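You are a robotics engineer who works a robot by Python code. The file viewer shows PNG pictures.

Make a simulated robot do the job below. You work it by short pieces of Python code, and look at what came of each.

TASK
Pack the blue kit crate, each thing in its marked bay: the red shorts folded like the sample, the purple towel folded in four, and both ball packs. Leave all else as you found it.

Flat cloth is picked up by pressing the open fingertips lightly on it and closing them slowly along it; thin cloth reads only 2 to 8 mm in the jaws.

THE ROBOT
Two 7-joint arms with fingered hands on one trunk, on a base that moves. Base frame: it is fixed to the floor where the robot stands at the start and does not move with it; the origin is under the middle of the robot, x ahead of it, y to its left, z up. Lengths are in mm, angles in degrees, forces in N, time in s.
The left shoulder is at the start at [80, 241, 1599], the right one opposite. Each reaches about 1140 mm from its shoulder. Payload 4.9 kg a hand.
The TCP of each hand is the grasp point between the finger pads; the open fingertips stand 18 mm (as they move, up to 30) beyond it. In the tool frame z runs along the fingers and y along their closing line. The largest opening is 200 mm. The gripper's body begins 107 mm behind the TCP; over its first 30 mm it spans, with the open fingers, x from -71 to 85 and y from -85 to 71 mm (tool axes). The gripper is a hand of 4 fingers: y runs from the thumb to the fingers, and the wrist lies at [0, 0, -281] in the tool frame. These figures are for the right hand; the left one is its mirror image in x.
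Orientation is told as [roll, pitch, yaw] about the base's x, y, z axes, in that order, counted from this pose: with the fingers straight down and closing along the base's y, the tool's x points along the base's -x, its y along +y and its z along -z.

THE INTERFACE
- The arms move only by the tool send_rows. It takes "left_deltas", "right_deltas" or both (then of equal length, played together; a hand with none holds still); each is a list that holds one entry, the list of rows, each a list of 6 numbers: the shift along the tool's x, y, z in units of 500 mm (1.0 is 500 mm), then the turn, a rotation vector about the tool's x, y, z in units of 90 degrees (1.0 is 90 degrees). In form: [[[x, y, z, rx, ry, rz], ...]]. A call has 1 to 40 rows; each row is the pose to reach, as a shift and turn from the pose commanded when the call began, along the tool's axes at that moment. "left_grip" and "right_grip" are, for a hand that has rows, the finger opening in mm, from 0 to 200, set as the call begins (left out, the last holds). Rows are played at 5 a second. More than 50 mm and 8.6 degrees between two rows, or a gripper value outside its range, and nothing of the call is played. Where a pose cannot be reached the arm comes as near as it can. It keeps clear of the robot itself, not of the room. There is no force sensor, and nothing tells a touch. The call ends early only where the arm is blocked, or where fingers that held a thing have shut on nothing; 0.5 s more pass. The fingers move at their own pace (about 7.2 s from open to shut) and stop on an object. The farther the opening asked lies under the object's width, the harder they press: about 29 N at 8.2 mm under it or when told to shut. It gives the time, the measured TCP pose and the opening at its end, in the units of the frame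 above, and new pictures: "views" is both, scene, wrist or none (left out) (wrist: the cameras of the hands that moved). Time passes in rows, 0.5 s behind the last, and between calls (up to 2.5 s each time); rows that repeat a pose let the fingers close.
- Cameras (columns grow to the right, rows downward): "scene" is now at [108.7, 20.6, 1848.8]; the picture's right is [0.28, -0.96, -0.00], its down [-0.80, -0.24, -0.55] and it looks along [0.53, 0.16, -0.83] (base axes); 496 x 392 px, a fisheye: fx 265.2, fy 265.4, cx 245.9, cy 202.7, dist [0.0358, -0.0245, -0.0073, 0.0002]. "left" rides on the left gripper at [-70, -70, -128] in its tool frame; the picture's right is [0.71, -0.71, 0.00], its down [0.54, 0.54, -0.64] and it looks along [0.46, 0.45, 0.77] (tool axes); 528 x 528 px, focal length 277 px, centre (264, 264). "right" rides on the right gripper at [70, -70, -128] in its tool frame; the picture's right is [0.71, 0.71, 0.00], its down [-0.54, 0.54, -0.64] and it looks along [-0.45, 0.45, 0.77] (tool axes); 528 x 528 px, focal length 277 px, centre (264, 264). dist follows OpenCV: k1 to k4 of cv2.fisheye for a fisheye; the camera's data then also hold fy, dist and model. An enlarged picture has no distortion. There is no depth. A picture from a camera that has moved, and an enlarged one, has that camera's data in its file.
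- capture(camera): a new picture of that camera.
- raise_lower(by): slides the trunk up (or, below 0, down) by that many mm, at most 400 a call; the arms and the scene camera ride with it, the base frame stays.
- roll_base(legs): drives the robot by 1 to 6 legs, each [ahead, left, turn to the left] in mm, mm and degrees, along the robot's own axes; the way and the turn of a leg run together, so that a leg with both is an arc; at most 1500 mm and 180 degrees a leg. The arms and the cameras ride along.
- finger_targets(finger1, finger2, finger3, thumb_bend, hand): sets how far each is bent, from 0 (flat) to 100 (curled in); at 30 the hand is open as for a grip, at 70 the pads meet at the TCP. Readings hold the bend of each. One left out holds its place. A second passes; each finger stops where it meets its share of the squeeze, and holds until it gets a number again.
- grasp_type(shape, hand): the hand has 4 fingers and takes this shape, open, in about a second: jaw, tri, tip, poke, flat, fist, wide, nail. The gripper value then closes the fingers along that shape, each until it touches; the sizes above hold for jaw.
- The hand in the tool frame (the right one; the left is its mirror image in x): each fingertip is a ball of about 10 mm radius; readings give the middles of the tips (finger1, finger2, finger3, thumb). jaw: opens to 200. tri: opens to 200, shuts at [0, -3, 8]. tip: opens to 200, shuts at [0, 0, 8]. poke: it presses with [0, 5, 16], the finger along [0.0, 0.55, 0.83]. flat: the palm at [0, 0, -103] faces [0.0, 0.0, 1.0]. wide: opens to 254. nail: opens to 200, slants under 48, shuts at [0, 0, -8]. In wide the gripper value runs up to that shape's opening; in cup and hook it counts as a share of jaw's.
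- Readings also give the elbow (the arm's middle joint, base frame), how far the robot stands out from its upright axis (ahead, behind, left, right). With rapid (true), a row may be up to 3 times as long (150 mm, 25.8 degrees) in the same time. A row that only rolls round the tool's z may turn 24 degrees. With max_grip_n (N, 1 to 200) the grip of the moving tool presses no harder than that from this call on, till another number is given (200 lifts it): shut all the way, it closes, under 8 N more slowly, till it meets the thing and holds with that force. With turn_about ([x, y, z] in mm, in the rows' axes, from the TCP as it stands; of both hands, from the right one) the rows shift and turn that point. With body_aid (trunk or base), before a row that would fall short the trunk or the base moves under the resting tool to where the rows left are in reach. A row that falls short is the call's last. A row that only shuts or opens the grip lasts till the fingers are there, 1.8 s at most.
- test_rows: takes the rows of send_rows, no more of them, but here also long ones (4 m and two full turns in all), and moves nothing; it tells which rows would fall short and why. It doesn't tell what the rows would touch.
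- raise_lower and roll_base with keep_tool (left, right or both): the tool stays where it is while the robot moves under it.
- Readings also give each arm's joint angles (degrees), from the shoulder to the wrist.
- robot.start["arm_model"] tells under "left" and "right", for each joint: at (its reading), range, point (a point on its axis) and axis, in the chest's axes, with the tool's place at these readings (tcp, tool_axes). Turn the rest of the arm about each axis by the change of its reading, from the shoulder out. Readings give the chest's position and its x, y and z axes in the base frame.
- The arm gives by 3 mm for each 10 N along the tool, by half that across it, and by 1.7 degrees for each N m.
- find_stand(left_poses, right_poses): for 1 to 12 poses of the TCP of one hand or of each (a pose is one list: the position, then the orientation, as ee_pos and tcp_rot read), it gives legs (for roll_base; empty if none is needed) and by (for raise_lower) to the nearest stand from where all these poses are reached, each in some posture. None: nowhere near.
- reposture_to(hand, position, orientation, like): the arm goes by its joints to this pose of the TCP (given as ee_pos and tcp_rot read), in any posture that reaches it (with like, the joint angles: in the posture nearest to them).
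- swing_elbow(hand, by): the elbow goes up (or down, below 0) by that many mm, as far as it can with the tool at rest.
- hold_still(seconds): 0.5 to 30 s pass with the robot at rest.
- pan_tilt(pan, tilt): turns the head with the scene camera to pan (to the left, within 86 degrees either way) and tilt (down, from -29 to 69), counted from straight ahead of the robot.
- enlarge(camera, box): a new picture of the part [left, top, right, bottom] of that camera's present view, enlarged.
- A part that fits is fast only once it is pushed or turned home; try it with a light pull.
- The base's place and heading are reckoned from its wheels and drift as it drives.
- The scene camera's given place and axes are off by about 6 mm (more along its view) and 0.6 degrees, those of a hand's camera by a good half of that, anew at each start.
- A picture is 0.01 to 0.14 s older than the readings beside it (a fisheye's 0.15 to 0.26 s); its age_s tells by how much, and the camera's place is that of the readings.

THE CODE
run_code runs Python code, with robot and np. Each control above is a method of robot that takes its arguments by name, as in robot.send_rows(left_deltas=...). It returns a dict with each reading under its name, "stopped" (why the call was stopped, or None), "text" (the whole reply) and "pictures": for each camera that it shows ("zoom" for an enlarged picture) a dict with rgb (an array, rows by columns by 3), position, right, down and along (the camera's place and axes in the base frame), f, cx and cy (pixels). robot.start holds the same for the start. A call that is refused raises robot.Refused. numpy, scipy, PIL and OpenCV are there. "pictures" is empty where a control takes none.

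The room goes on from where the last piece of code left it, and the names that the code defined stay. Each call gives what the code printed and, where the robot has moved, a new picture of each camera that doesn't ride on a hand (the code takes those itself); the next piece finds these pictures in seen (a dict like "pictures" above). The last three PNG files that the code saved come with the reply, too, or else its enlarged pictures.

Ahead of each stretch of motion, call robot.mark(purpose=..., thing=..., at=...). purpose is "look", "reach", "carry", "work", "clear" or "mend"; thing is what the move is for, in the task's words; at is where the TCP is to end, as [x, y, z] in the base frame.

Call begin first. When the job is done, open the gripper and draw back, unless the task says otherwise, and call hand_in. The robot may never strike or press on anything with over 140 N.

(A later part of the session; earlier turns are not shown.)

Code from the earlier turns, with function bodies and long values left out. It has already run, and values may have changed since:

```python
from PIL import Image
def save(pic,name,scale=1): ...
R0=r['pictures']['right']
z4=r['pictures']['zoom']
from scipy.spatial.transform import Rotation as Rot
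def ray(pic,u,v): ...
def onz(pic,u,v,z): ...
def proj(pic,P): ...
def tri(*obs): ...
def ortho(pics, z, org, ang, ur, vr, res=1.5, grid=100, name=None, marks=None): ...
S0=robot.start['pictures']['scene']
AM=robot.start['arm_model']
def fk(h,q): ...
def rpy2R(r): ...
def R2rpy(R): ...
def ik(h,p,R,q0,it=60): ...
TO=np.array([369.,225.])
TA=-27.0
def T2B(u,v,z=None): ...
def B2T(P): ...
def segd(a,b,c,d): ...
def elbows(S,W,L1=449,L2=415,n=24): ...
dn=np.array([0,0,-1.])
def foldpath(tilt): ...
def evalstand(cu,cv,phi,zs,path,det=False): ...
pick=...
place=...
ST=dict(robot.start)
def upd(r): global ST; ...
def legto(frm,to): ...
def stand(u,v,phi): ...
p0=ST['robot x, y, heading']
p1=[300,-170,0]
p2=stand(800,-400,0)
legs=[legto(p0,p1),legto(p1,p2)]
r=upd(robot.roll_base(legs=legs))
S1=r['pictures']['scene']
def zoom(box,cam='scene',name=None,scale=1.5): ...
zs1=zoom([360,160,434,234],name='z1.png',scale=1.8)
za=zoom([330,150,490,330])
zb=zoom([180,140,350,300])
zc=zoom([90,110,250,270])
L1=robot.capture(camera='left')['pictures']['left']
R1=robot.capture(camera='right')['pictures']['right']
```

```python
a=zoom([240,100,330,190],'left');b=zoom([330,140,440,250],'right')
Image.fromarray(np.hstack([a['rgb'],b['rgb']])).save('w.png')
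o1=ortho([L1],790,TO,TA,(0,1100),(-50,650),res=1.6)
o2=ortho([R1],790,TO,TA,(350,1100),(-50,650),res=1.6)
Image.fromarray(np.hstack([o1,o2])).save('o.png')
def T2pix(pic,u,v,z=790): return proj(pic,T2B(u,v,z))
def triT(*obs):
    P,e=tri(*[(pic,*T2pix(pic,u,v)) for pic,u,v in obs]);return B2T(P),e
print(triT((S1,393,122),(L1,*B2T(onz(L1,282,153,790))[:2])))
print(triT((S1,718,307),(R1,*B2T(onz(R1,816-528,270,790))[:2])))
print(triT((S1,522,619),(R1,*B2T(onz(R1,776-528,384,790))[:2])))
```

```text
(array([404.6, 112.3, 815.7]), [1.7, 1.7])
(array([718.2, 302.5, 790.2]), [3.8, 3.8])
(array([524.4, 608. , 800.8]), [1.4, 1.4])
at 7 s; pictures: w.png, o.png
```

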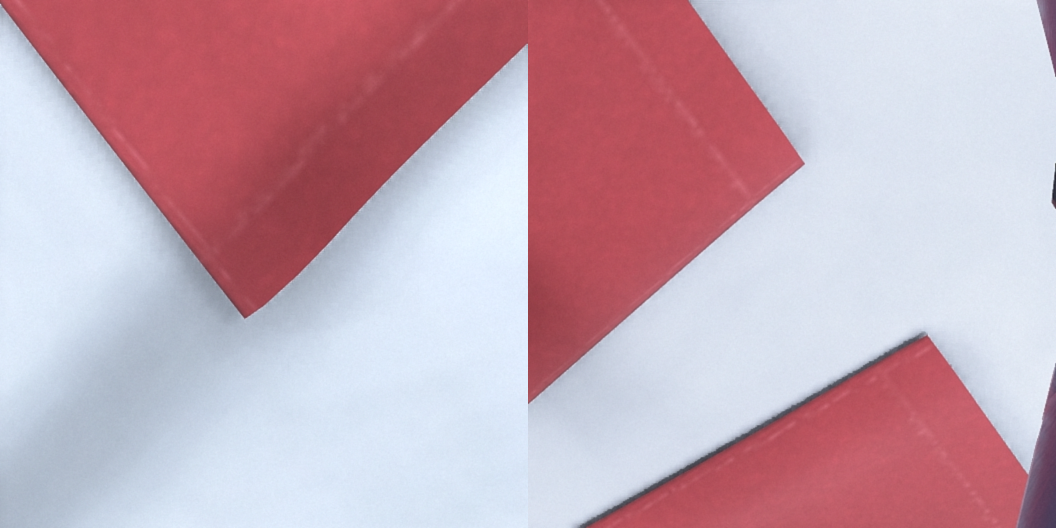

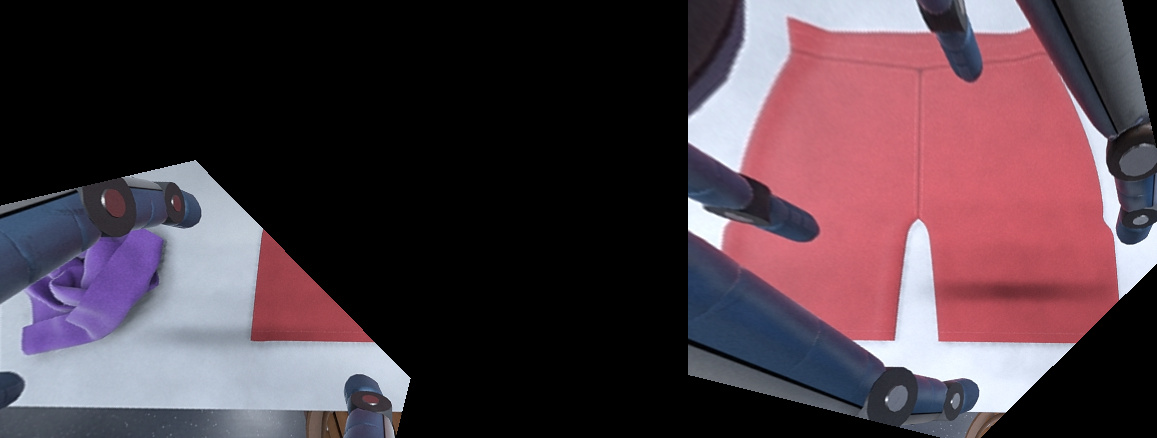

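```python
for a_,b_ in (((124,118),(341,35)),((305,17),(753,115)),((288,148),(645,236)),((110,255),(259,158))):
    P,e=tri((z4,a_[0]/1.5,a_[1]/1.5),(zs1,b_[0]/1.8,b_[1]/1.8));print('sign',B2T(P),e)
leg=legto(ST['robot x, y, heading'],stand(1100,-290,45));print(leg)
r=upd(robot.roll_base(legs=[leg]));print(r['text'][-420:])
r=upd(robot.raise_lower(by=-190,keep_tool='both'));print(r['text'])
r=upd(robot.pan_tilt(pan=-28,tilt=54));S2=r['pictures']['scene']
```

```text
sign [1254.   747.6  995.6] [3.1, 3.1]
sign [1455.6  744.5  995.7] [2.7, 2.7]
sign [1456.8  742.7  903. ] [3.1, 3.1]
sign [1256.9  750.6  897.5] [3.2, 3.2]
[-7.059710176712564, -310.34819323825576, 45.5]
[-0.8, -109.9, 7.5]]
right_joint angles: [39.5, 39.2, -88.8, 99.8, 39.6, -98.2, -34.2]
right_elbow: [1495.0, -104.0, 1253.0]
trunk travel left (down, up): [-617.0, 223.0]
robot x, y, heading: [1223.3, -533.3, 107.5]
stands out: [700.0, 300.0, 550.0, 480.0]
chest position: [1219.3, -526.1, 1598.7]
chest axes: [[-0.3034, 0.9529, -0.0041], [-0.9529, -0.3034, -0.0007], [-0.0019, 0.0037, 1.0]]
head pan, tilt: [16.5, 56.2]
t: 12.7
left_ee_pos: [659.0, -156.7, 1018.2]
left_tcp_rot: [0.0, 0.0, 107.6]
left_grip_width: 199.8
left_shape: jaw
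left_bend: [30.0, 30.0, 30.0, 30.0]
left_fingertips: [[-110.3, -0.5, 8.8], [-0.1, 109.8, 8.4], [110.3, 0.3, 7.6], [0.1, -110.0, 7.9]]
left_joint angles: [-36.1, 52.0, 80.6, 121.9, -59.4, -115.7, 14.7]
left_elbow: [1043.0, -178.0, 1141.0]
right_ee_pos: [1105.6, 43.3, 998.5]
right_tcp_rot: [0.0, 0.1, 107.6]
right_grip_width: 199.8
right_shape: jaw
right_bend: [30.0, 30.0, 30.0, 30.0]
right_fingertips: [[109.3, -0.1, 7.8], [0.2, 108.9, 7.4], [-109.3, -0.1, 7.4], [-0.8, -109.9, 7.5]]
right_joint angles: [33.4, 48.9, -75.2, 113.0, 53.8, -115.6, -24.6]
right_elbow: [1483.0, -41.0, 1125.0]
trunk travel left (down, up): [-427.0, 413.0]
robot x, y, heading: [1223.5, -533.3, 107.4]
stands out: [700.0, 300.0, 540.0, 480.0]
chest position: [1220.9, -525.9, 1410.7]
chest axes: [[-0.3029, 0.953, -0.0045], [-0.953, -0.3029, 0.0002], [-0.0011, 0.0043, 1.0]]
head pan, tilt: [16.5, 56.2]
at 14 s; pictures: scene
```

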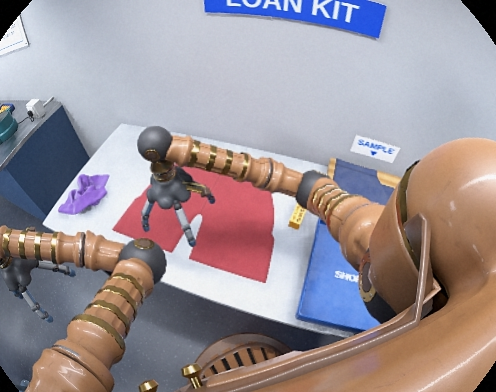

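```python
za=zoom([180,150,330,300]);zb=zoom([40,110,220,290])
R2=robot.capture(camera='right')['pictures']['right']
_=ortho([S2,zb,za],797,TO,TA,(-100,1400),(-100,850),res=1.4,name='o.png')
save(R2,'r.png')
def chest():
    return np.array(ST['chest position']),np.array(ST['chest axes']).T
def sols(h,P,R,n=60,seed=0,ch=None):
    C,A=ch or chest();p=A.T@(np.asarray(P)-C);Rl=A.T@R;rg=np.array(AM[h]['range']);rs=np.random.RandomState(seed);out=[]
    for i in range(n):
        q0=np.array(ST[h+'_joint angles'])+rs.randn(7)*np.array([40,30,50,20,50,15,60])
        q,e=ik(h,p,Rl,np.clip(q0,rg[:,0]+5,rg[:,1]-5))
        if e<1:
            pts=fk(h,q)[2];out.append((q,A@pts[3]+C,np.minimum(q-rg[:,0],rg[:,1]-q).min()))
    return out
def Ryaw(a,tilt=None):
    # tool down, its y axis at angle a (deg) from table v axis, ccw
    R=rpy2R([0,0,TA+a])
    if tilt is not None: R=Rot.from_rotvec(np.radians(tilt)).as_matrix()@R
    return R
for h,P,a in (('left',T2B(1015,140,880),90),('right',T2B(900,575,880),110)):
    s=sols(h,P,Ryaw(a));s.sort(key=lambda x:B2T(x[1])[0])
    print(h)
    for q,e,m in s[::4]:print(q,B2T(e),round(m))
```

```text
left
[-103.6   28.2   59.5  101.2  -26.5 -114.    81.4] [1055.7 -250.7 1026.8] 1
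[ -86.1  106.   146.   101.2 -102.1  -33.3   45.4] [1150.4  -55.1 1500.9] 1
[-90.  103.2 140.8 101.2 -97.1 -38.3  44. ] [1173.6  -70.1 1481.4] 6
[-97.6  95.8 130.  101.2 -88.1 -49.6  43.2] [1215.2 -105.  1429.1] 9
[-102.2   89.7  123.   101.2  -82.4  -57.7   44. ] [1235.2 -130.3 1385.9] 5
right
[  10.8   37.9   12.4   69.4   -7.9 -106.5  -88.3] [1056.1  198.6 1082.9] 9
[  25.7   38.   -13.4   69.4    8.5 -106.4  -78. ] [1110.8  226.1 1083.2] 9
[  36.    40.8  -32.2   69.4   21.1 -104.5  -70.3] [1149.8  250.4 1094.9] 11
[  43.2   44.8  -47.3   69.4   31.9 -101.4  -64. ] [1180.8  273.3 1113.5] 14
[  45.2   46.6  -52.2   69.4   35.6 -100.1  -61.9] [1190.6  281.5 1121.9] 15
[ 46.5  47.9 -55.5  69.4  38.2 -99.  -60.5] [1197.1  287.2 1128.2] 16
[ 48.7  50.5 -61.6  69.4  43.1 -96.9 -58. ] [1208.4  298.  1141.3] 18
[ 50.9  54.4 -69.6  69.4  49.8 -93.5 -54.8] [1221.8  313.  1162.4] 22
[ 51.8  56.7 -73.8  69.4  53.4 -91.4 -53.2] [1227.8  321.1 1175.1] 24
[ 52.7  59.9 -79.3  69.4  58.3 -88.5 -51.2] [1234.4  331.6 1193.4] 27
[ 53.   61.1 -81.3  69.4  60.1 -87.4 -50.5] [1236.3  335.4 1200.4] 28
[ 53.2  62.9 -84.1  69.4  62.6 -85.7 -49.6] [1238.6  340.6 1210.9] 29
[ 53.4  66.  -88.9  69.4  67.  -82.7 -48.1] [1241.2  349.2 1229.5] 32
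[ 53.4  67.2 -90.8  69.4  68.8 -81.4 -47.6] [1241.7  352.5 1237.1] 34
[ 53.4  68.4 -92.5  69.4  70.4 -80.3 -47.2] [1242.   355.3 1244.1] 35
at 14 s; pictures: o.png, r.png
```

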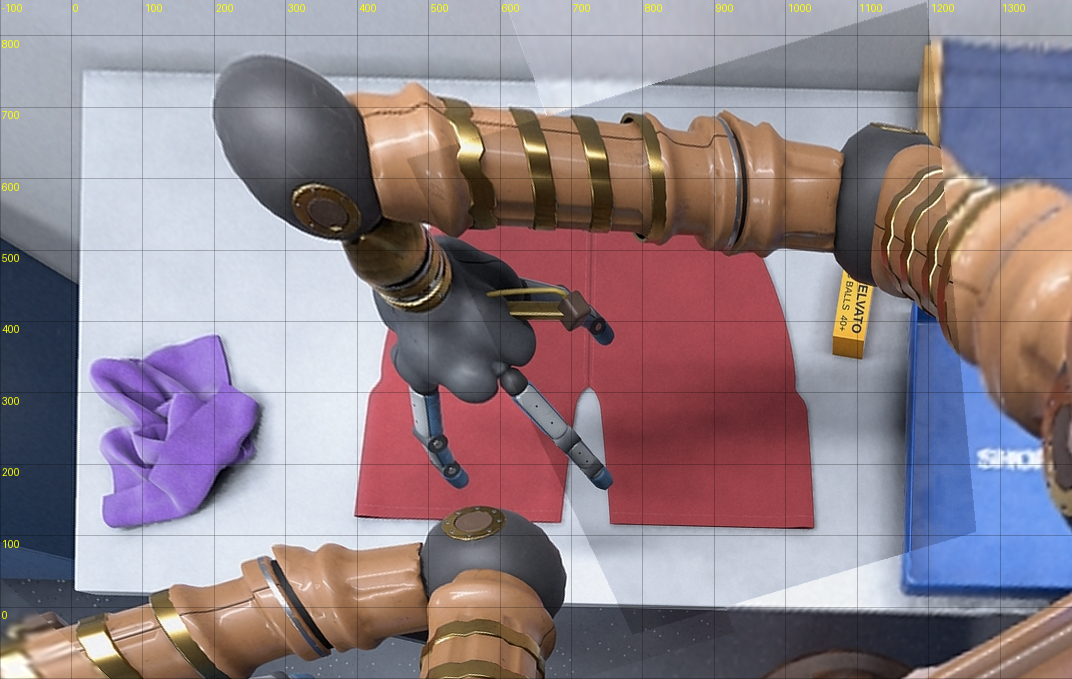

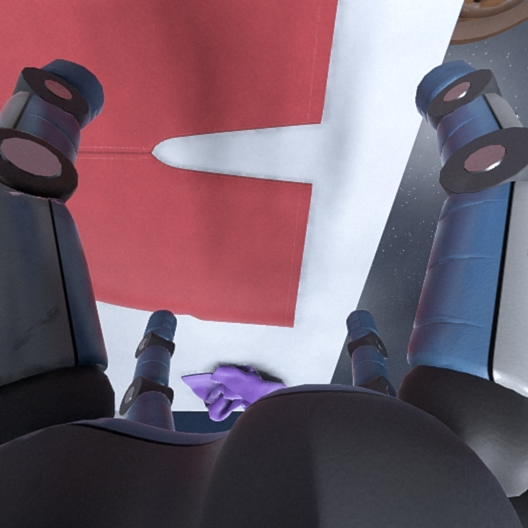

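```python
def sols(h,P,R,n=50,seed=0,ch=None,base=(20,55,-75,90,55,-85,0)):
    C,A=ch or chest();p=A.T@(np.asarray(P)-C);Rl=A.T@R;rg=np.array(AM[h]['range']);rs=np.random.RandomState(seed);out=[]
    for i in range(n):
        q0=np.array(base)+rs.randn(7)*np.array([40,25,40,20,40,15,60])
        q,e=ik(h,p,Rl,np.clip(q0,rg[:,0]+5,rg[:,1]-5))
        if e<1:
            pts=fk(h,q)[2];out.append((q,A@pts[3]+C,np.minimum(q-rg[:,0],rg[:,1]-q).min()))
    out.sort(key=lambda x:x[1][2])
    return out
def chest_at(u,v,phi,z):
    s=stand(u,v,phi);return np.array([s[0],s[1],z])+6*np.array([np.cos(np.radians(s[2])),np.sin(np.radians(s[2])),0]),Rot.from_euler('z',s[2],degrees=True).as_matrix()
for nm,P,ch in (('pick',T2B(1005,140,780),None),('pre',T2B(1005,140,900),None),('apexA',T2B(722,140,1050),None),('apexB',T2B(722,140,1050),chest_at(750,-290,45,1410)),('place',T2B(470,140,800),chest_at(750,-290,45,1410))):
    s=sols('left',P,Ryaw(90),ch=ch);print(nm)
    for q,e,m in s[::max(1,len(s)//6)]:print(q,B2T(e),round(m))
```

```text
pick
[ -52.7   13.8   -6.5   92.3    1.6 -106.1  104.8] [ 901.9 -255.   986.4] 9
[ -32.9   15.6  -31.    92.3    8.2 -105.6  110.7] [ 866.4 -244.6  989.4] 9
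[ -22.9   17.8  -44.5   92.3   12.8 -104.8  114.7] [ 842.5 -235.9  994. ] 10
[ -14.3   21.3  -57.3   92.3   18.4 -103.5  119.5] [ 814.  -223.7 1002.3] 11
[  -8.3   26.   -68.2   92.3   24.5 -101.5  124.9] [ 783.6 -208.  1015.4] 14
[  69.5  -29.9 -105.1   92.3  -29.2  -99.5   77.8] [1072.3 -268.2 1028.5] 16
[ -2.8  42.3 -90.2  92.3  42.3 -91.6 139.9] [ 706.8 -147.9 1079.9] 23
pre
[ -10.    32.8  -65.6  103.1   32.7 -114.   131.7] [ 761.6 -167.1 1044.2] 1
[  -9.    34.   -67.5  103.1   34.2 -113.3  132.9] [ 754.6 -163.4 1048.8] 2
[  70.4  -38.5 -106.2  103.   -39.6 -110.2   69.4] [1120.6 -242.3 1068.1] 5
[  -4.8   42.8  -78.8  103.1   44.2 -107.1  141. ] [ 709.6 -136.2 1087.7] 8
[  -4.    45.9  -82.1  103.1   47.3 -104.7  143.5] [ 696.5 -126.4 1103.2] 10
[ 67.3 -56.8 -87.8 103.  -57.1 -95.3  55.9] [1207.7 -221.7 1164.9] 9
[  -7.    76.1 -107.9  103.1   72.   -76.3  159.8] [ 644.9  -34.1 1291. ] 12
apexA
[  20.7   57.4  -73.1  109.1   62.  -114.   122.7] [ 544.9 -203.7 1180. ] 1
[  20.7   57.5  -73.1  109.1   62.  -114.   122.7] [ 544.7 -203.7 1180.3] 1
[  20.7   57.5  -73.1  109.1   62.  -114.   122.7] [ 544.7 -203.7 1180.3] 1
[  20.7   57.5  -73.1  109.1   62.  -114.   122.7] [ 544.7 -203.7 1180.3] 1
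[  20.7   57.5  -73.1  109.1   62.  -114.   122.7] [ 544.7 -203.7 1180.3] 1
[  22.5   64.   -79.3  109.1   67.8 -107.5  126. ] [ 519.1 -205.  1221.2] 7
apexB
[  67.5  -57.5 -108.5  105.9  -60.9 -114.    63.3] [ 862.6 -220.5 1180.9] 1
[ -17.8   57.2  -71.2  105.9   61.  -114.   156.8] [ 382.2  -45.  1180.9] 1
[ -17.8   57.2  -71.2  105.9   61.  -114.   156.8] [ 382.2  -45.  1180.9] 1
[ -17.8   57.2  -71.2  105.9   61.  -114.   156.8] [ 382.2  -45.  1181. ] 1
[ -17.7   57.3  -71.3  105.9   61.  -113.9  156.9] [ 381.7  -44.9 1181.4] 1
[ -16.3   61.6  -75.7  105.9   65.2 -109.7  159.2] [ 366.5  -35.5 1207.8] 5
[-15.1  88.7 -99.2 105.9  86.4 -81.4 166.4] [ 335.5    3.3 1395.3] 6
place
[ -42.8   13.2    4.    95.8   -0.8 -109.1   83.7] [ 513.8 -261.3  984.8] 6
[ -19.7   14.1  -24.    95.8    6.2 -108.8   90. ] [ 474.8 -264.1  986.5] 6
[  -3.4   17.2  -44.9   95.8   12.8 -107.9   95.9] [ 437.6 -264.1  992.4] 7
[   6.    21.1  -58.5   95.8   18.8 -106.4  101.2] [ 403.8 -261.9 1001.5] 9
[  11.1   25.   -67.5   95.8   24.  -104.7  105.8] [ 374.9 -258.1 1012.5] 10
[  15.3   31.5  -78.    95.8   31.6 -101.3  112.4] [ 332.9 -248.9 1034.5] 14
[ 17.2  43.1 -91.   95.8  43.4 -93.6 122.5] [ 271.7 -224.5 1084.7] 21
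at 14 s; pictures: none, as the robot has not moved
```

```python
from scipy.spatial.transform import Slerp
from scipy.interpolate import PchipInterpolator
CMD={}
def meas(h): return np.array(ST[h+'_ee_pos'],float),rpy2R(ST[h+'_tcp_rot'])
def sync(*hs):
    for h in hs or ('left','right'): CMD[h]=meas(h)
sync()
def rows_of(h,poses):
    P0,R0_=CMD[h]
    return [[*(R0_.T@(P-P0)/500),*(np.degrees(Rot.from_matrix(R0_.T@R).as_rotvec())/90)] for P,R in poses]
def path(h,way,step=35,ang=6.5,n=None,ease=True,start=None):
    pts=[start or CMD[h]]+list(way);P=np.array([p for p,_ in pts]);Rs=Rot.from_matrix(np.array([r for _,r in pts]))
    d=np.maximum(np.linalg.norm(np.diff(P,axis=0),axis=1)/step,np.degrees((Rs[:-1].inv()*Rs[1:]).magnitude())/ang)+1e-6
    s=np.r_[0,np.cumsum(d)]
    if n is None:n=max(1,int(np.ceil(s[-1]*(1.25 if ease else 1))))
    t=np.arange(1,n+1)/n
    if ease:t=t-0.25*np.sin(2*np.pi*t)/(2*np.pi)
    t=np.clip(t*s[-1],0,s[-1]);f=PchipInterpolator(s,P);sl=Slerp(s,Rs)
    return [(f(x),sl(x).as_matrix()) for x in t]
def both(wl,wr,**k):
    n=k.pop('n',None) or max(len(path('left',wl,**k)),len(path('right',wr,**k)))
    return path('left',wl,n=n,**k),path('right',wr,n=n,**k)
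def aof(R):
    y=R[:,1];return (np.degrees(np.arctan2(y[1],y[0]))-TA-90+180)%360-180
def show():
    for h in ('left','right'):
        P,R=meas(h);print(h,'T',B2T(P),'a',round(aof(R),1),'tilt',round(np.degrees(np.arccos(min(1,-R[2,2]))),1),'err',B2T(P)-B2T(CMD[h][0]),'w',ST[h+'_grip_width'],'q',np.array(ST[h+'_joint angles']).round(),'elb',B2T(ST[h+'_elbow']).round())
    print('t',ST['t'],'chest z',ST['chest position'][2])
def test(L=None,R=None):
    kw={}
    if L is not None:kw['left_deltas']=[np.array(rows_of('left',L)).tolist()]
    if R is not None:kw['right_deltas']=[np.array(rows_of('right',R)).tolist()]
    r=robot.test_rows(**kw);print('TEST:',r['text']);return r
def go(L=None,R=None,lg=None,rg=None,quiet=False,**kw):
    if L is not None:kw['left_deltas']=[np.array(rows_of('left',L)).tolist()]
    if R is not None:kw['right_deltas']=[np.array(rows_of('right',R)).tolist()]
    if lg is not None:kw['left_grip']=float(lg)
    if rg is not None:kw['right_grip']=float(rg)
    r=upd(robot.send_rows(**kw))
    if L is not None:CMD['left']=L[-1]
    if R is not None:CMD['right']=R[-1]
    extra=[l for l in r['text'].split('\n') if not l.startswith(('t:','left_','right_','trunk travel','robot x','stands out','chest','head pan'))]
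    if extra:print('NOTE',extra)
    if r.get('stopped'):sync()
    if not quiet:show()
    return r
def cap(c): return robot.capture(camera=c)['pictures'][c]
Rw=path('right',[(T2B(905,560,900),Ryaw(110))])
test(R=Rw);print(len(Rw))
```

```text
TEST: every row is in reach
right fingertips at the last pose, as now bent (base frame): [[1416.0, 204.0, 892.0], [1321.0, 325.0, 893.0], [1442.0, 420.0, 893.0], [1538.0, 299.0, 892.0]]
16
at 14 s; pictures: scene
```

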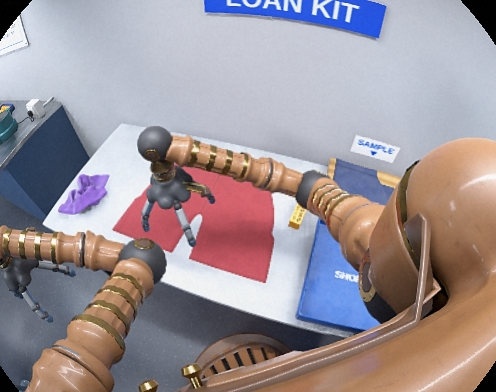

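```python
robot.mark(purpose='reach',thing='red shorts',at=T2B(900,575,780).tolist())
upd(robot.grasp_type(shape='tip',hand='right'));upd(robot.grasp_type(shape='tip',hand='left'))
print(ST['right_fingertips'],ST['right_bend'])
Rw=path('right',[(T2B(900,565,890),Ryaw(110))],n=18)
go(L=[CMD['left']]*len(Rw),R=Rw,lg=50,rg=50)
print(ST['right_fingertips'],ST['right_bend'])
robot.mark(purpose='reach',thing='red shorts',at=T2B(1000,138,780).tolist())
try:
    r=upd(robot.reposture_to(hand='left',position=T2B(1000,138,890).tolist(),orientation=R2rpy(Ryaw(270)).tolist(),like=[-3,52,-90,101,53,-98,-32]))
    sync('left');show()
except robot.Refused as e:print(e)
print(ST['right_fingertips'],ST['right_bend'],ST['left_fingertips'])
L3=cap('left');R3=cap('right');Image.fromarray(np.hstack([L3['rgb'],R3['rgb']])).save('w.png')
```

```text
[[146.1, -0.1, -12.8], [0.2, 108.9, 7.4], [-146.5, 0.3, -13.0], [-0.8, -109.9, 7.5]] [0.0, 30.0, 0.0, 30.0]
NOTE ["left joints allow a turn about the tool's z of: [180.0, -170.0]", "right joints allow a turn about the tool's z of: [240.0, -130.0]"]
left T [ 432.  -209.4 1017.1] a 134.6 tilt 0.0 err [ 0.2 -1.3 -0.1] w 49.7 q [ -36.   52.   80.  122.  -59. -116.   14.] elb [ 781.  -53. 1139.]
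right T [899.2 564.  890.2] a 110.0 tilt 0.1 err [-0.8 -1.   0.2] w 50.8 q [ 55.  63. -85.  75.  63. -87. -47.] elb [1254.  341. 1212.]
t 20.8 chest z 1408.5
[[146.1, -0.1, -12.8], [0.5, 34.6, 8.1], [-146.5, 0.3, -13.0], [-0.6, -34.3, 8.3]] [0.0, 60.0, 0.0, 60.0]
left T [1000.2  137.7  889. ] a -90.0 tilt 0.2 err [0. 0. 0.] w 49.7 q [ -2.  51. -89. 104.  52. -99. -32.] elb [ 670. -115. 1128.]
right T [899.6 564.2 890. ] a 109.9 tilt 0.2 err [-0.4 -0.8  0. ] w 50.8 q [ 55.  63. -85.  75.  63. -87. -46.] elb [1254.  341. 1212.]
t 29.8 chest z 1408.4
[[146.1, -0.1, -12.8], [0.5, 34.6, 8.1], [-146.5, 0.3, -13.0], [-0.6, -34.3, 8.3]] [0.0, 60.0, 0.0, 60.0] [[-146.3, 0.3, -12.8], [0.2, 34.5, 8.2], [145.8, -0.5, -12.9], [-0.3, -35.0, 8.7]]
at 30 s; pictures: scene, w.png
```

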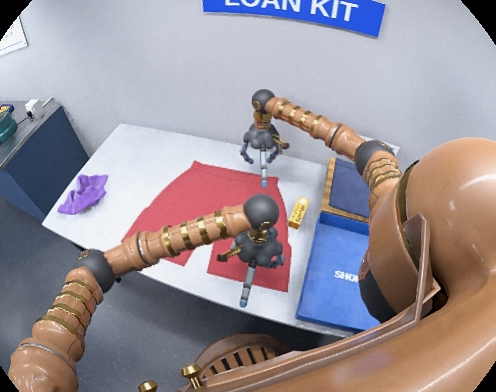

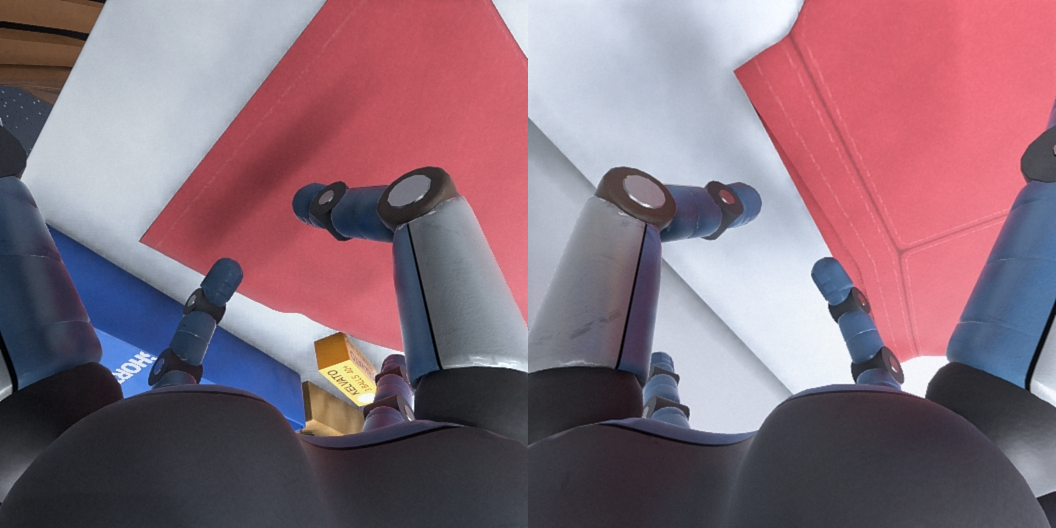

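```python
S3=cap('scene');za=zoom([180,140,320,300])
zl=zoom([99,201,179,281],'left');zr=zoom([166,21,286,141],'right')
o=[ortho([p],797,TO,TA,(680,1130),(50,700),res=1.1,grid=50) for p in (za,L3,R3)]
Image.fromarray(np.hstack(o)).save('o.png')
Image.fromarray(np.hstack([zl['rgb'],zr['rgb']])).save('w.png')
for z in (780,790,800,810):
    print(z,'L hem corner',B2T(onz(L3,139,241,z)),'R2 hem',B2T(onz(R2,323,123,z)),B2T(onz(R2,338,5,z)),'R2 seam',B2T(onz(R2,90,153,z)),'R3 junction',B2T(onz(R3,374,250,z)),'R3 seam',B2T(onz(R3,478,215,z)),'R3 corner',B2T(onz(R3,206,71,z)))
```

```text
780 L hem corner [1141.6   94.8  780. ] R2 hem [756.7 105.1 780. ] [855.5 104.3 780. ] R2 seam [725.  385.4 780. ] R3 junction [774.4 491.5 780. ] R3 seam [775.  390.9 780. ] R3 corner [986.5 569.1 780. ]
790 L hem corner [1132.7   93.7  790. ] R2 hem [759. 107. 790.] [855.  106.2 790. ] R2 seam [728.2 379.3 790. ] R3 junction [783.5 492.8 790. ] R3 seam [784.  396.4 790. ] R3 corner [986.6 567.1 790. ]
800 L hem corner [1123.7   92.5  800. ] R2 hem [761.4 109.  800. ] [854.5 108.2 800. ] R2 seam [731.5 373.1 800. ] R3 junction [792.5 494.1 800. ] R3 seam [793.  401.9 800. ] R3 corner [986.7 565.2 800. ]
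810 L hem corner [1114.8   91.4  810. ] R2 hem [763.7 110.9 810. ] [853.9 110.1 810. ] R2 seam [734.7 367.  810. ] R3 junction [801.5 495.4 810. ] R3 seam [802.  407.5 810. ] R3 corner [986.9 563.2 810. ]
at 30 s; pictures: o.png, w.png
```

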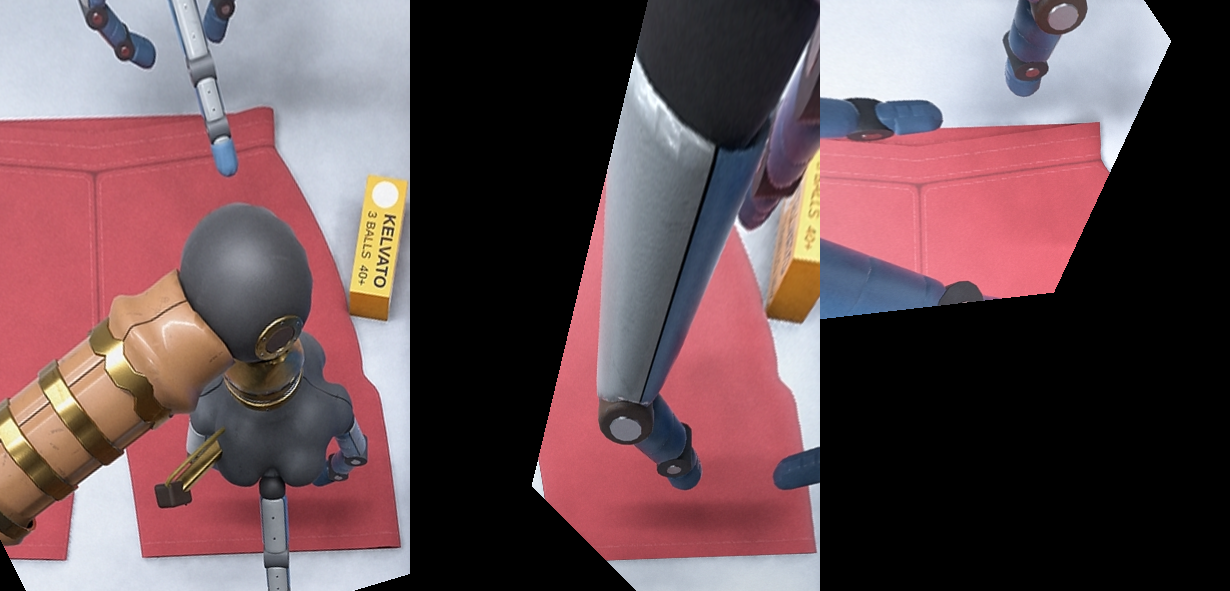

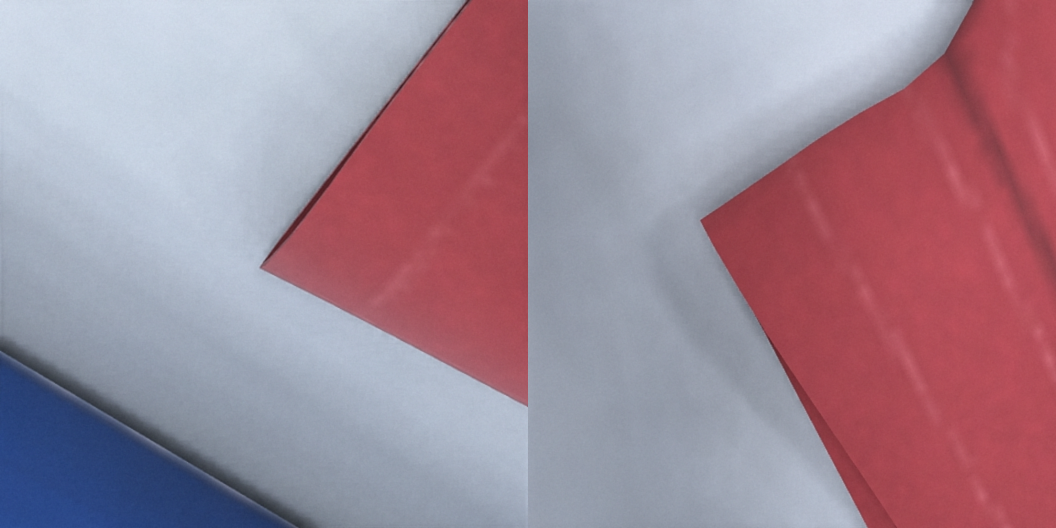

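```python
zb=zoom([100,130,260,290]);zc=zoom([260,130,420,330])
a=ortho([S2],797,TO,TA,(-50,1400),(-50,800),res=1.6);b=ortho([S3,zc,zb,za],797,TO,TA,(-50,1400),(-50,800),res=1.6)
Image.fromarray(np.vstack([a,b])).save('o.png')
print(r['text'])
q0=np.array([-36,52,80,122,-59,-116,14.]);q1=np.array(ST['left_joint angles']);C,A=chest()
for t in np.linspace(0,1,11):
    P,R_,pts,_=fk('left',q0+(q1-q0)*t);P=A@P+C;R_=A@R_
    tips=[B2T(P+R_@np.array(x)) for x in ST['left_fingertips']]
    print(round(t,1),B2T(P),min(tips,key=lambda x:x[2]),B2T(A@pts[3]+C))
```

```text
t: 29.8
left_ee_pos: [1322.7, -106.4, 889.0]
left_tcp_rot: [0.2, 0.0, -117.0]
left_grip_width: 49.7
left_shape: tip
left_bend: [0.0, 60.0, 0.0, 60.0]
left_fingertips: [[-146.3, 0.3, -12.8], [0.2, 34.5, 8.2], [145.8, -0.5, -12.9], [-0.3, -35.0, 8.7]]
left_joint angles: [-1.9, 51.0, -88.9, 104.1, 51.9, -99.4, -32.3]
left_elbow: [913.9, -182.0, 1128.0]
right_ee_pos: [1426.7, 319.3, 890.0]
right_tcp_rot: [0.2, 0.0, 82.9]
right_grip_width: 50.8
right_shape: tip
right_bend: [0.0, 60.0, 0.0, 60.0]
right_fingertips: [[146.1, -0.1, -12.8], [0.5, 34.6, 8.1], [-146.5, 0.3, -13.0], [-0.6, -34.3, 8.3]]
right_joint angles: [55.3, 63.4, -85.0, 74.7, 63.0, -87.2, -46.5]
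right_elbow: [1641.0, -40.0, 1212.0]
trunk travel left (down, up): [-427.0, 413.0]
robot x, y, heading: [1223.5, -533.3, 107.4]
stands out: [900.0, 300.0, 320.0, 640.0]
chest position: [1224.0, -525.0, 1408.4]
chest axes: [[-0.3029, 0.953, -0.0045], [-0.953, -0.3029, 0.0025], [0.0011, 0.005, 1.0]]
head pan, tilt: [-28.0, 53.9]
0.0 [ 435.  -207.2 1022.9] [ 460.1 -182.8 1014.1] [ 784.7  -51.2 1138.8]
0.1 [ 360.3 -112.  1123.1] [ 420.1 -243.6 1099.5] [ 766.7  -50.1 1147.3]
0.2 [ 338.3   -4.3 1231.3] [ 341.3 -146.1 1194.8] [ 751.5  -50.  1154.5]
0.3 [ 371.5  107.1 1325.2] [ 391.4  105.8 1295.2] [ 738.7  -51.1 1159.7]
0.4 [ 452.8  211.3 1384.5] [ 462.6  202.5 1351. ] [ 728.   -53.6 1162.5]
0.5 [ 567.1  296.  1395.6] [ 565.2  282.1 1362.4] [ 718.7  -57.9 1162.5]
0.6 [ 695.1  349.4 1354.2] [ 831.3  337.2 1300.7] [ 710.1  -64.1 1159.8]
0.7 [ 816.4  362.2 1266.1] [ 929.2  295.8 1199.5] [ 701.7  -72.6 1154.4]
0.8 [ 914.3  329.3 1146. ] [ 990.4  218.1 1087.6] [ 693.   -83.6 1146.9]
0.9 [ 977.8  251.2 1013.7] [1013.7  112.   983.8] [ 683.4  -97.5 1137.9]
1.0 [1003.1  134.2  890.5] [968.1 133.8 881.7] [ 672.8 -114.2 1128. ]
at 30 s; pictures: o.png
```

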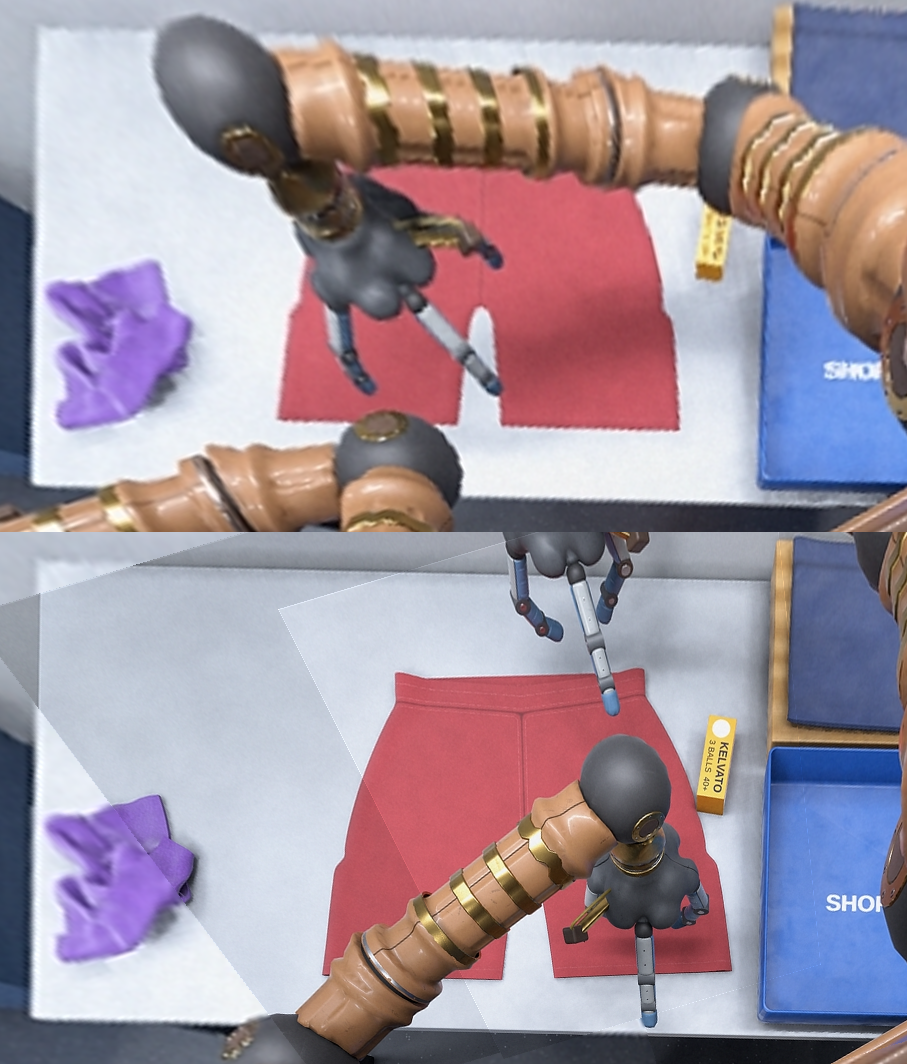

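```python
P,R_=meas('left')
def ontoolx(pic,u,v,P,R_):
    o,d=ray(pic,u,v);o=R_.T@(o-P);d=R_.T@d;return o-d*o[0]/d[0]
for nm,px in (('f2 tip',(226,274)),('f2 j3',(206,300)),('f2 j2',(177,372)),('th tip',(310,202)),('th j3',(338,211)),('th j2',(416,212))):print(nm,ontoolx(L3,*px,P,R_))
z=803
print('crate base',B2T(onz(L3,60,232,797)),B2T(onz(L3,290,372,797)))
print('side edge',[B2T(onz(L3,*p,z)) for p in ((139,241),(180,262),(232,292),(272,311))],'hem',[B2T(onz(L3,*p,z)) for p in ((200,165),(326,1))])
print('waist',[B2T(onz(zr,u-528,v,z)) for u,v in ((701,219),(903,89),(945,53),(972,1),(866,527))])
for nm,px in dict(hemL=(328,975),hemLi=(503,978),hemRi=(554,977),hemR=(732,970),wL=(396,672),wR=(646,667),junc=(521,713)).items():
    print(nm,-50+px[0]*1.6,800-(px[1]-532)*1.6)
```

```text
f2 tip [ 0.  34.9  8.5]
f2 j3 [ 0.  53.7 -2.6]
f2 j2 [  0.   68.9 -47.6]
th tip [  0. -37.  12.]
th j3 [  0.  -49.4 -13.8]
th j2 [  0.  -73.6 -45.1]
crate base [1170.    34.7  797. ] [1187.2  382.9  797. ]
side edge [array([1121.1,   92.2,  803. ]), array([1115.4,  134.3,  803. ]), array([1111.1,  199.5,  803. ]), array([1102. ,  253.9,  803. ])] hem [array([1021.5,   89.4,  803. ]), array([896.3,  83.5, 803. ])]
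waist [array([987.1, 564.9, 803. ]), array([987.8, 531.7, 803. ]), array([988.8, 524.8, 803. ]), array([992.1, 519.2, 803. ]), array([939.2, 563.1, 803. ])]
hemL 474.80000000000007 91.19999999999993
hemLi 754.8000000000001 86.39999999999998
hemRi 836.4000000000001 88.0
hemR 1121.2 99.19999999999993
wL 583.6 576.0
wR 983.6000000000001 584.0
junc 783.6 510.4
at 30 s; pictures: none, as the robot has not moved
```

```python
PL=np.array([1077,124.]);PR=np.array([947,537.]);aL,aR=250,105
Lw,Rw=both([(T2B(*PL,860),Ryaw(aL)),(T2B(*PL,836),Ryaw(aL))],[(T2B(*PR,860),Ryaw(aR)),(T2B(*PR,836),Ryaw(aR))],step=20,ang=5)
r=go(Lw,Rw,views='wrist')
L4=r['pictures']['left'];R4=r['pictures']['right']
Image.fromarray(np.hstack([L4['rgb'],R4['rgb']])).save('w.png')
```

```text
NOTE ["left joints allow a turn about the tool's z of: [140.0, -250.0]", "right joints allow a turn about the tool's z of: [240.0, -130.0]"]
left T [1076.6  124.2  836.2] a -110.2 tilt 0.2 err [-0.4  0.2  0.2] w 49.7 q [-11.  51. -93.  98.  51. -93. -46.] elb [ 720.  -89. 1125.]
right T [946.9 535.8 836.1] a 105.1 tilt 0.1 err [-0.1 -1.2  0.1] w 50.8 q [ 63.  58. -89.  80.  58. -85. -42.] elb [1299.  315. 1175.]
t 31.8 chest z 1408.8
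at 32 s; pictures: scene, w.png
```

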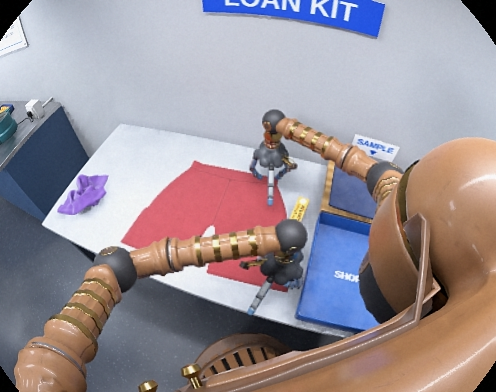

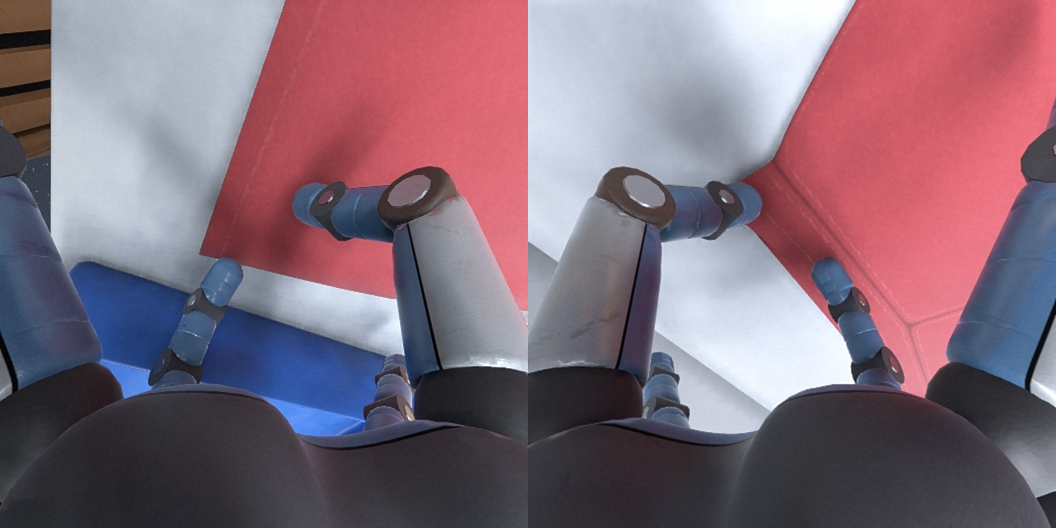

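```python
P,e=tri((L3,139,241),(L4,199,255));print(B2T(P),e)
P,e=tri((R3,374,250),(R4,910-528,325));print(B2T(P),e)
P,e=tri((zr,945-528,53),(R4,774-528,161));print(B2T(P),e)
```

```text
[1130.    93.2  793.2] [0.2, 0.2]
[797.3 495.3 804.9] [0.6, 0.6]
[988.6 524.4 805.4] [0.4, 0.4]
at 32 s; pictures: none, as the robot has not moved
```

```python
def touch(hs,zmin,thr=1.6,dz=3.):
    act=list(hs)
    while act:
        kw={}
        for h in act:
            P,R=CMD[h];kw['L' if h=='left' else 'R']=[(P-np.array([0,0,dz]),R)]
        go(quiet=True,**kw)
        for h in list(act):
            e=ST[h+'_ee_pos'][2]-CMD[h][0][2];print(h,'cmd',round(CMD[h][0][2],1),'err',round(e,1),'w',ST[h+'_grip_width'],'tipz',ST[h+'_fingertips'][1][2],ST[h+'_fingertips'][3][2])
            if e>thr or CMD[h][0][2]<=zmin:act.remove(h)
PL=np.array([1081,124.])
Lw,Rw=both([(T2B(*PL,816),Ryaw(aL))],[(T2B(*PR,818),Ryaw(aR))],step=7,ang=5)
go(Lw,Rw)
touch(['left','right'],800)
L5=cap('left');R5=cap('right');Image.fromarray(np.hstack([L5['rgb'],R5['rgb']])).save('w.png')
```

```text
NOTE ["left joints allow a turn about the tool's z of: [140.0, -250.0]", "right joints allow a turn about the tool's z of: [240.0, -130.0]"]
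left T [1079.8  124.   820.2] a -110.1 tilt 0.4 err [-1.2  0.   4.2] w 50.8 q [-12.  50. -93.  96.  49. -92. -46.] elb [ 727.  -91. 1120.]
right T [946.1 535.6 820.7] a 105.1 tilt 0.3 err [-0.9 -1.4  2.7] w 51.5 q [ 62.  58. -90.  78.  58. -83. -42.] elb [1294.  313. 1172.]
t 33.1 chest z 1409.9
NOTE ["left joints allow a turn about the tool's z of: [140.0, -250.0]", "right joints allow a turn about the tool's z of: [240.0, -130.0]"]
left cmd 813.0 err 7.0 w 50.8 tipz 8.3 8.0
right cmd 815.0 err 5.6 w 50.4 tipz 7.9 8.2
at 34 s; pictures: scene, w.png
```

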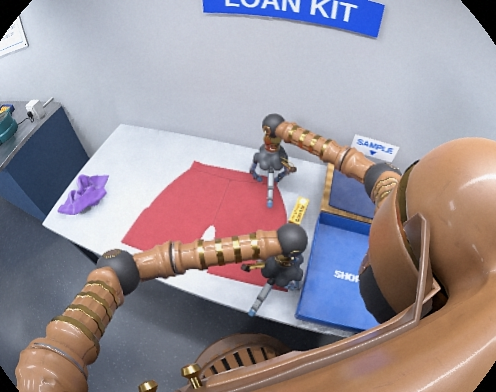

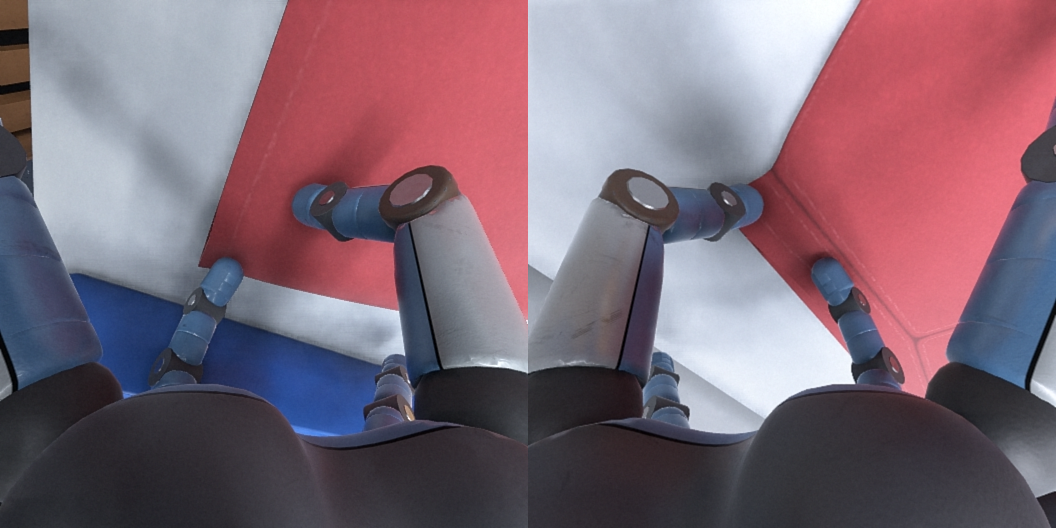

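```python
TZ=800.
robot.mark(purpose='work',thing='red shorts',at=T2B(540,120,830).tolist())
def closing(h,shift,z,n=9,hold=3):
    P,R=CMD[h];out=[]
    for i in range(1,n+hold+1):
        Q=P+R[:,1]*shift*min(1,i/n);Q[2]=z;out.append((Q,R))
    return out
go(closing('left',-21,817.5),closing('right',21,818),lg=0,rg=0)
print(ST['left_fingertips'],ST['right_fingertips'])
L5=cap('left');R5=cap('right')
Lw,Rw=both([(CMD['left'][0]+T2B(-20,0,45)-T2B(0,0,0),CMD['left'][1])],[(CMD['right'][0]+T2B(-15,0,35)-T2B(0,0,0),CMD['right'][1])],step=12)
r=go(Lw,Rw,views='wrist')
L6=r['pictures']['left'];R6=r['pictures']['right']
Image.fromarray(np.vstack([np.hstack([L5['rgb'],R5['rgb']]),np.hstack([L6['rgb'],R6['rgb']])])).save('w.png')
```

```text
NOTE ["left joints allow a turn about the tool's z of: [140.0, -250.0]", "right joints allow a turn about the tool's z of: [240.0, -130.0]"]
left T [1060.9  131.   818.6] a -110.2 tilt 0.2 err [-0.3 -0.1  1.1] w 19.1 q [-10.  51. -94.  96.  50. -91. -48.] elb [ 712.  -94. 1123.]
right T [926.6 530.7 821.7] a 105.0 tilt 0.2 err [-0.1 -0.8  3.7] w 0.0 q [ 60.  58. -90.  78.  58. -84. -41.] elb [1279.  315. 1171.]
t 36.7 chest z 1408.5
[[-134.7, -0.3, -5.4], [0.4, -8.6, 1.8], [131.4, 0.8, -0.5], [0.1, -26.8, 5.2]] [[130.1, 0.4, -1.2], [0.8, 11.4, 7.8], [-129.8, 0.5, -0.8], [0.1, -8.4, 9.4]]
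NOTE ["left joints allow a turn about the tool's z of: [140.0, -250.0]", "right joints allow a turn about the tool's z of: [240.0, -140.0]"]
left T [1040.8  131.8  862.9] a -110.1 tilt 0.2 err [-0.5  0.6  0.4] w 18.7 q [ -7.  53. -92. 101.  53. -95. -48.] elb [ 691.  -94. 1137.]
right T [911.3 530.2 853.6] a 105.1 tilt 0.2 err [-0.4 -1.3  0.6] w 0.0 q [ 59.  59. -88.  80.  59. -87. -39.] elb [1273.  323. 1182.]
t 38.8 chest z 1408.5
at 39 s; pictures: scene, w.png
```

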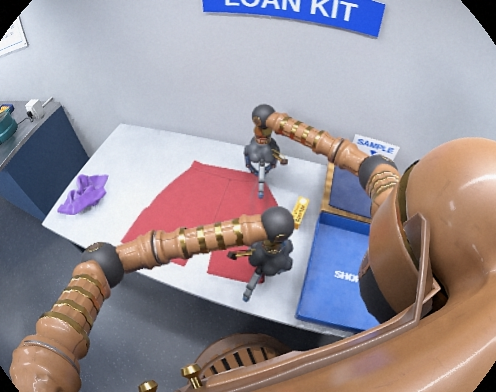

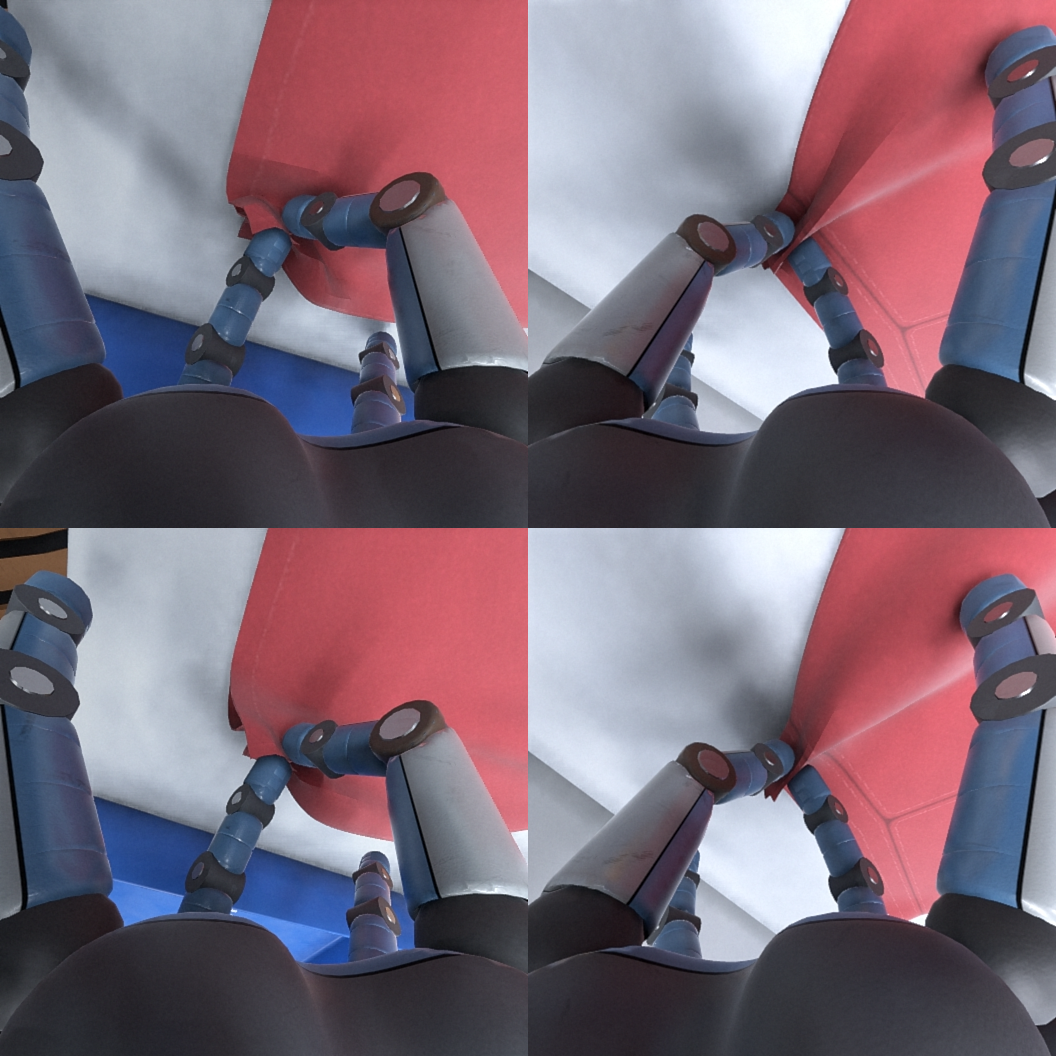

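```python
def fold_pose(h,th,p=1.25):
    # th 0..180 about the centre line
    c,s=np.cos(np.radians(th)),np.sin(np.radians(th));k=(abs(c)**p+abs(s)**p)**(-1/p);x,z=c*k,s*k;t=(1-x)/2
    if h=='left':
        a=250+43*t;R=Ryaw(a);L=264 if x>0 else 251;cu,cv=800,124+6*x
        P=T2B(cu+L*x,cv,820+14*t+(1050-827)*z)+17.7*R[:,1]
    else:
        a=105-27*t;R=Ryaw(a);L=139 if x>0 else 127;cu,cv=789,526+4*x
        P=T2B(cu+L*x,cv,820+14*t+(936-827)*z)
    return P,R
for th in (0,10,20,45,90,135,180):print(th,B2T(fold_pose('left',th)[0]),B2T(fold_pose('right',th)[0]))
ths=(28,45,62,78,90)
Lw,Rw=both([fold_pose('left',t) for t in ths],[fold_pose('right',t) for t in ths],n=16)
t_=test(Lw,Rw)
if 'every row is in reach' in t_['text']:
    r=go(Lw,Rw,views='wrist');Image.fromarray(np.hstack([r['pictures']['left']['rgb'],r['pictures']['right']['rgb']])).save('w.png')
```

```text
0 [1080.6  123.9  820. ] [928. 530. 820.]
10 [1058.9  124.   856.6] [916.5 529.7 838.2]
20 [1033.3  124.   887.8] [902.9 529.3 853.8]
45 [969.  124.1 951.1] [868.8 528.3 885.6]
90 [ 817.7  124.5 1050. ] [789. 526. 936.]
135 [673.  124.8 959.1] [716.1 523.7 893.6]
180 [565.3 124.9 834. ] [662. 522. 834.]
TEST: every row is in reach
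left fingertips at the last pose, as now bent (base frame): [[1105.0, -140.0, 1046.0], [1147.0, -33.0, 1050.0], [1208.0, 76.0, 1048.0], [1130.0, -24.0, 1047.0]]
right fingertips at the last pose, as now bent (base frame): [[1260.0, 230.0, 930.0], [1300.0, 338.0, 929.0], [1360.0, 439.0, 931.0], [1318.0, 330.0, 928.0]]
NOTE ["left joints allow a turn about the tool's z of: [130.0, -210.0]", "right joints allow a turn about the tool's z of: [240.0, -150.0]"]
left T [ 818.7  125.1 1050.9] a -88.7 tilt 0.4 err [1.  0.7 0.9] w 18.7 q [ 17.  75. -89. 116.  77. -97. -35.] elb [ 516. -157. 1294.]
right T [788.9 525.  936.1] a 91.4 tilt 0.2 err [-0.1 -1.   0.1] w 0.0 q [ 43.  65. -79.  72.  63. -92. -21.] elb [1168.  346. 1227.]
t 42.8 chest z 1408.6
at 43 s; pictures: scene, w.png
```

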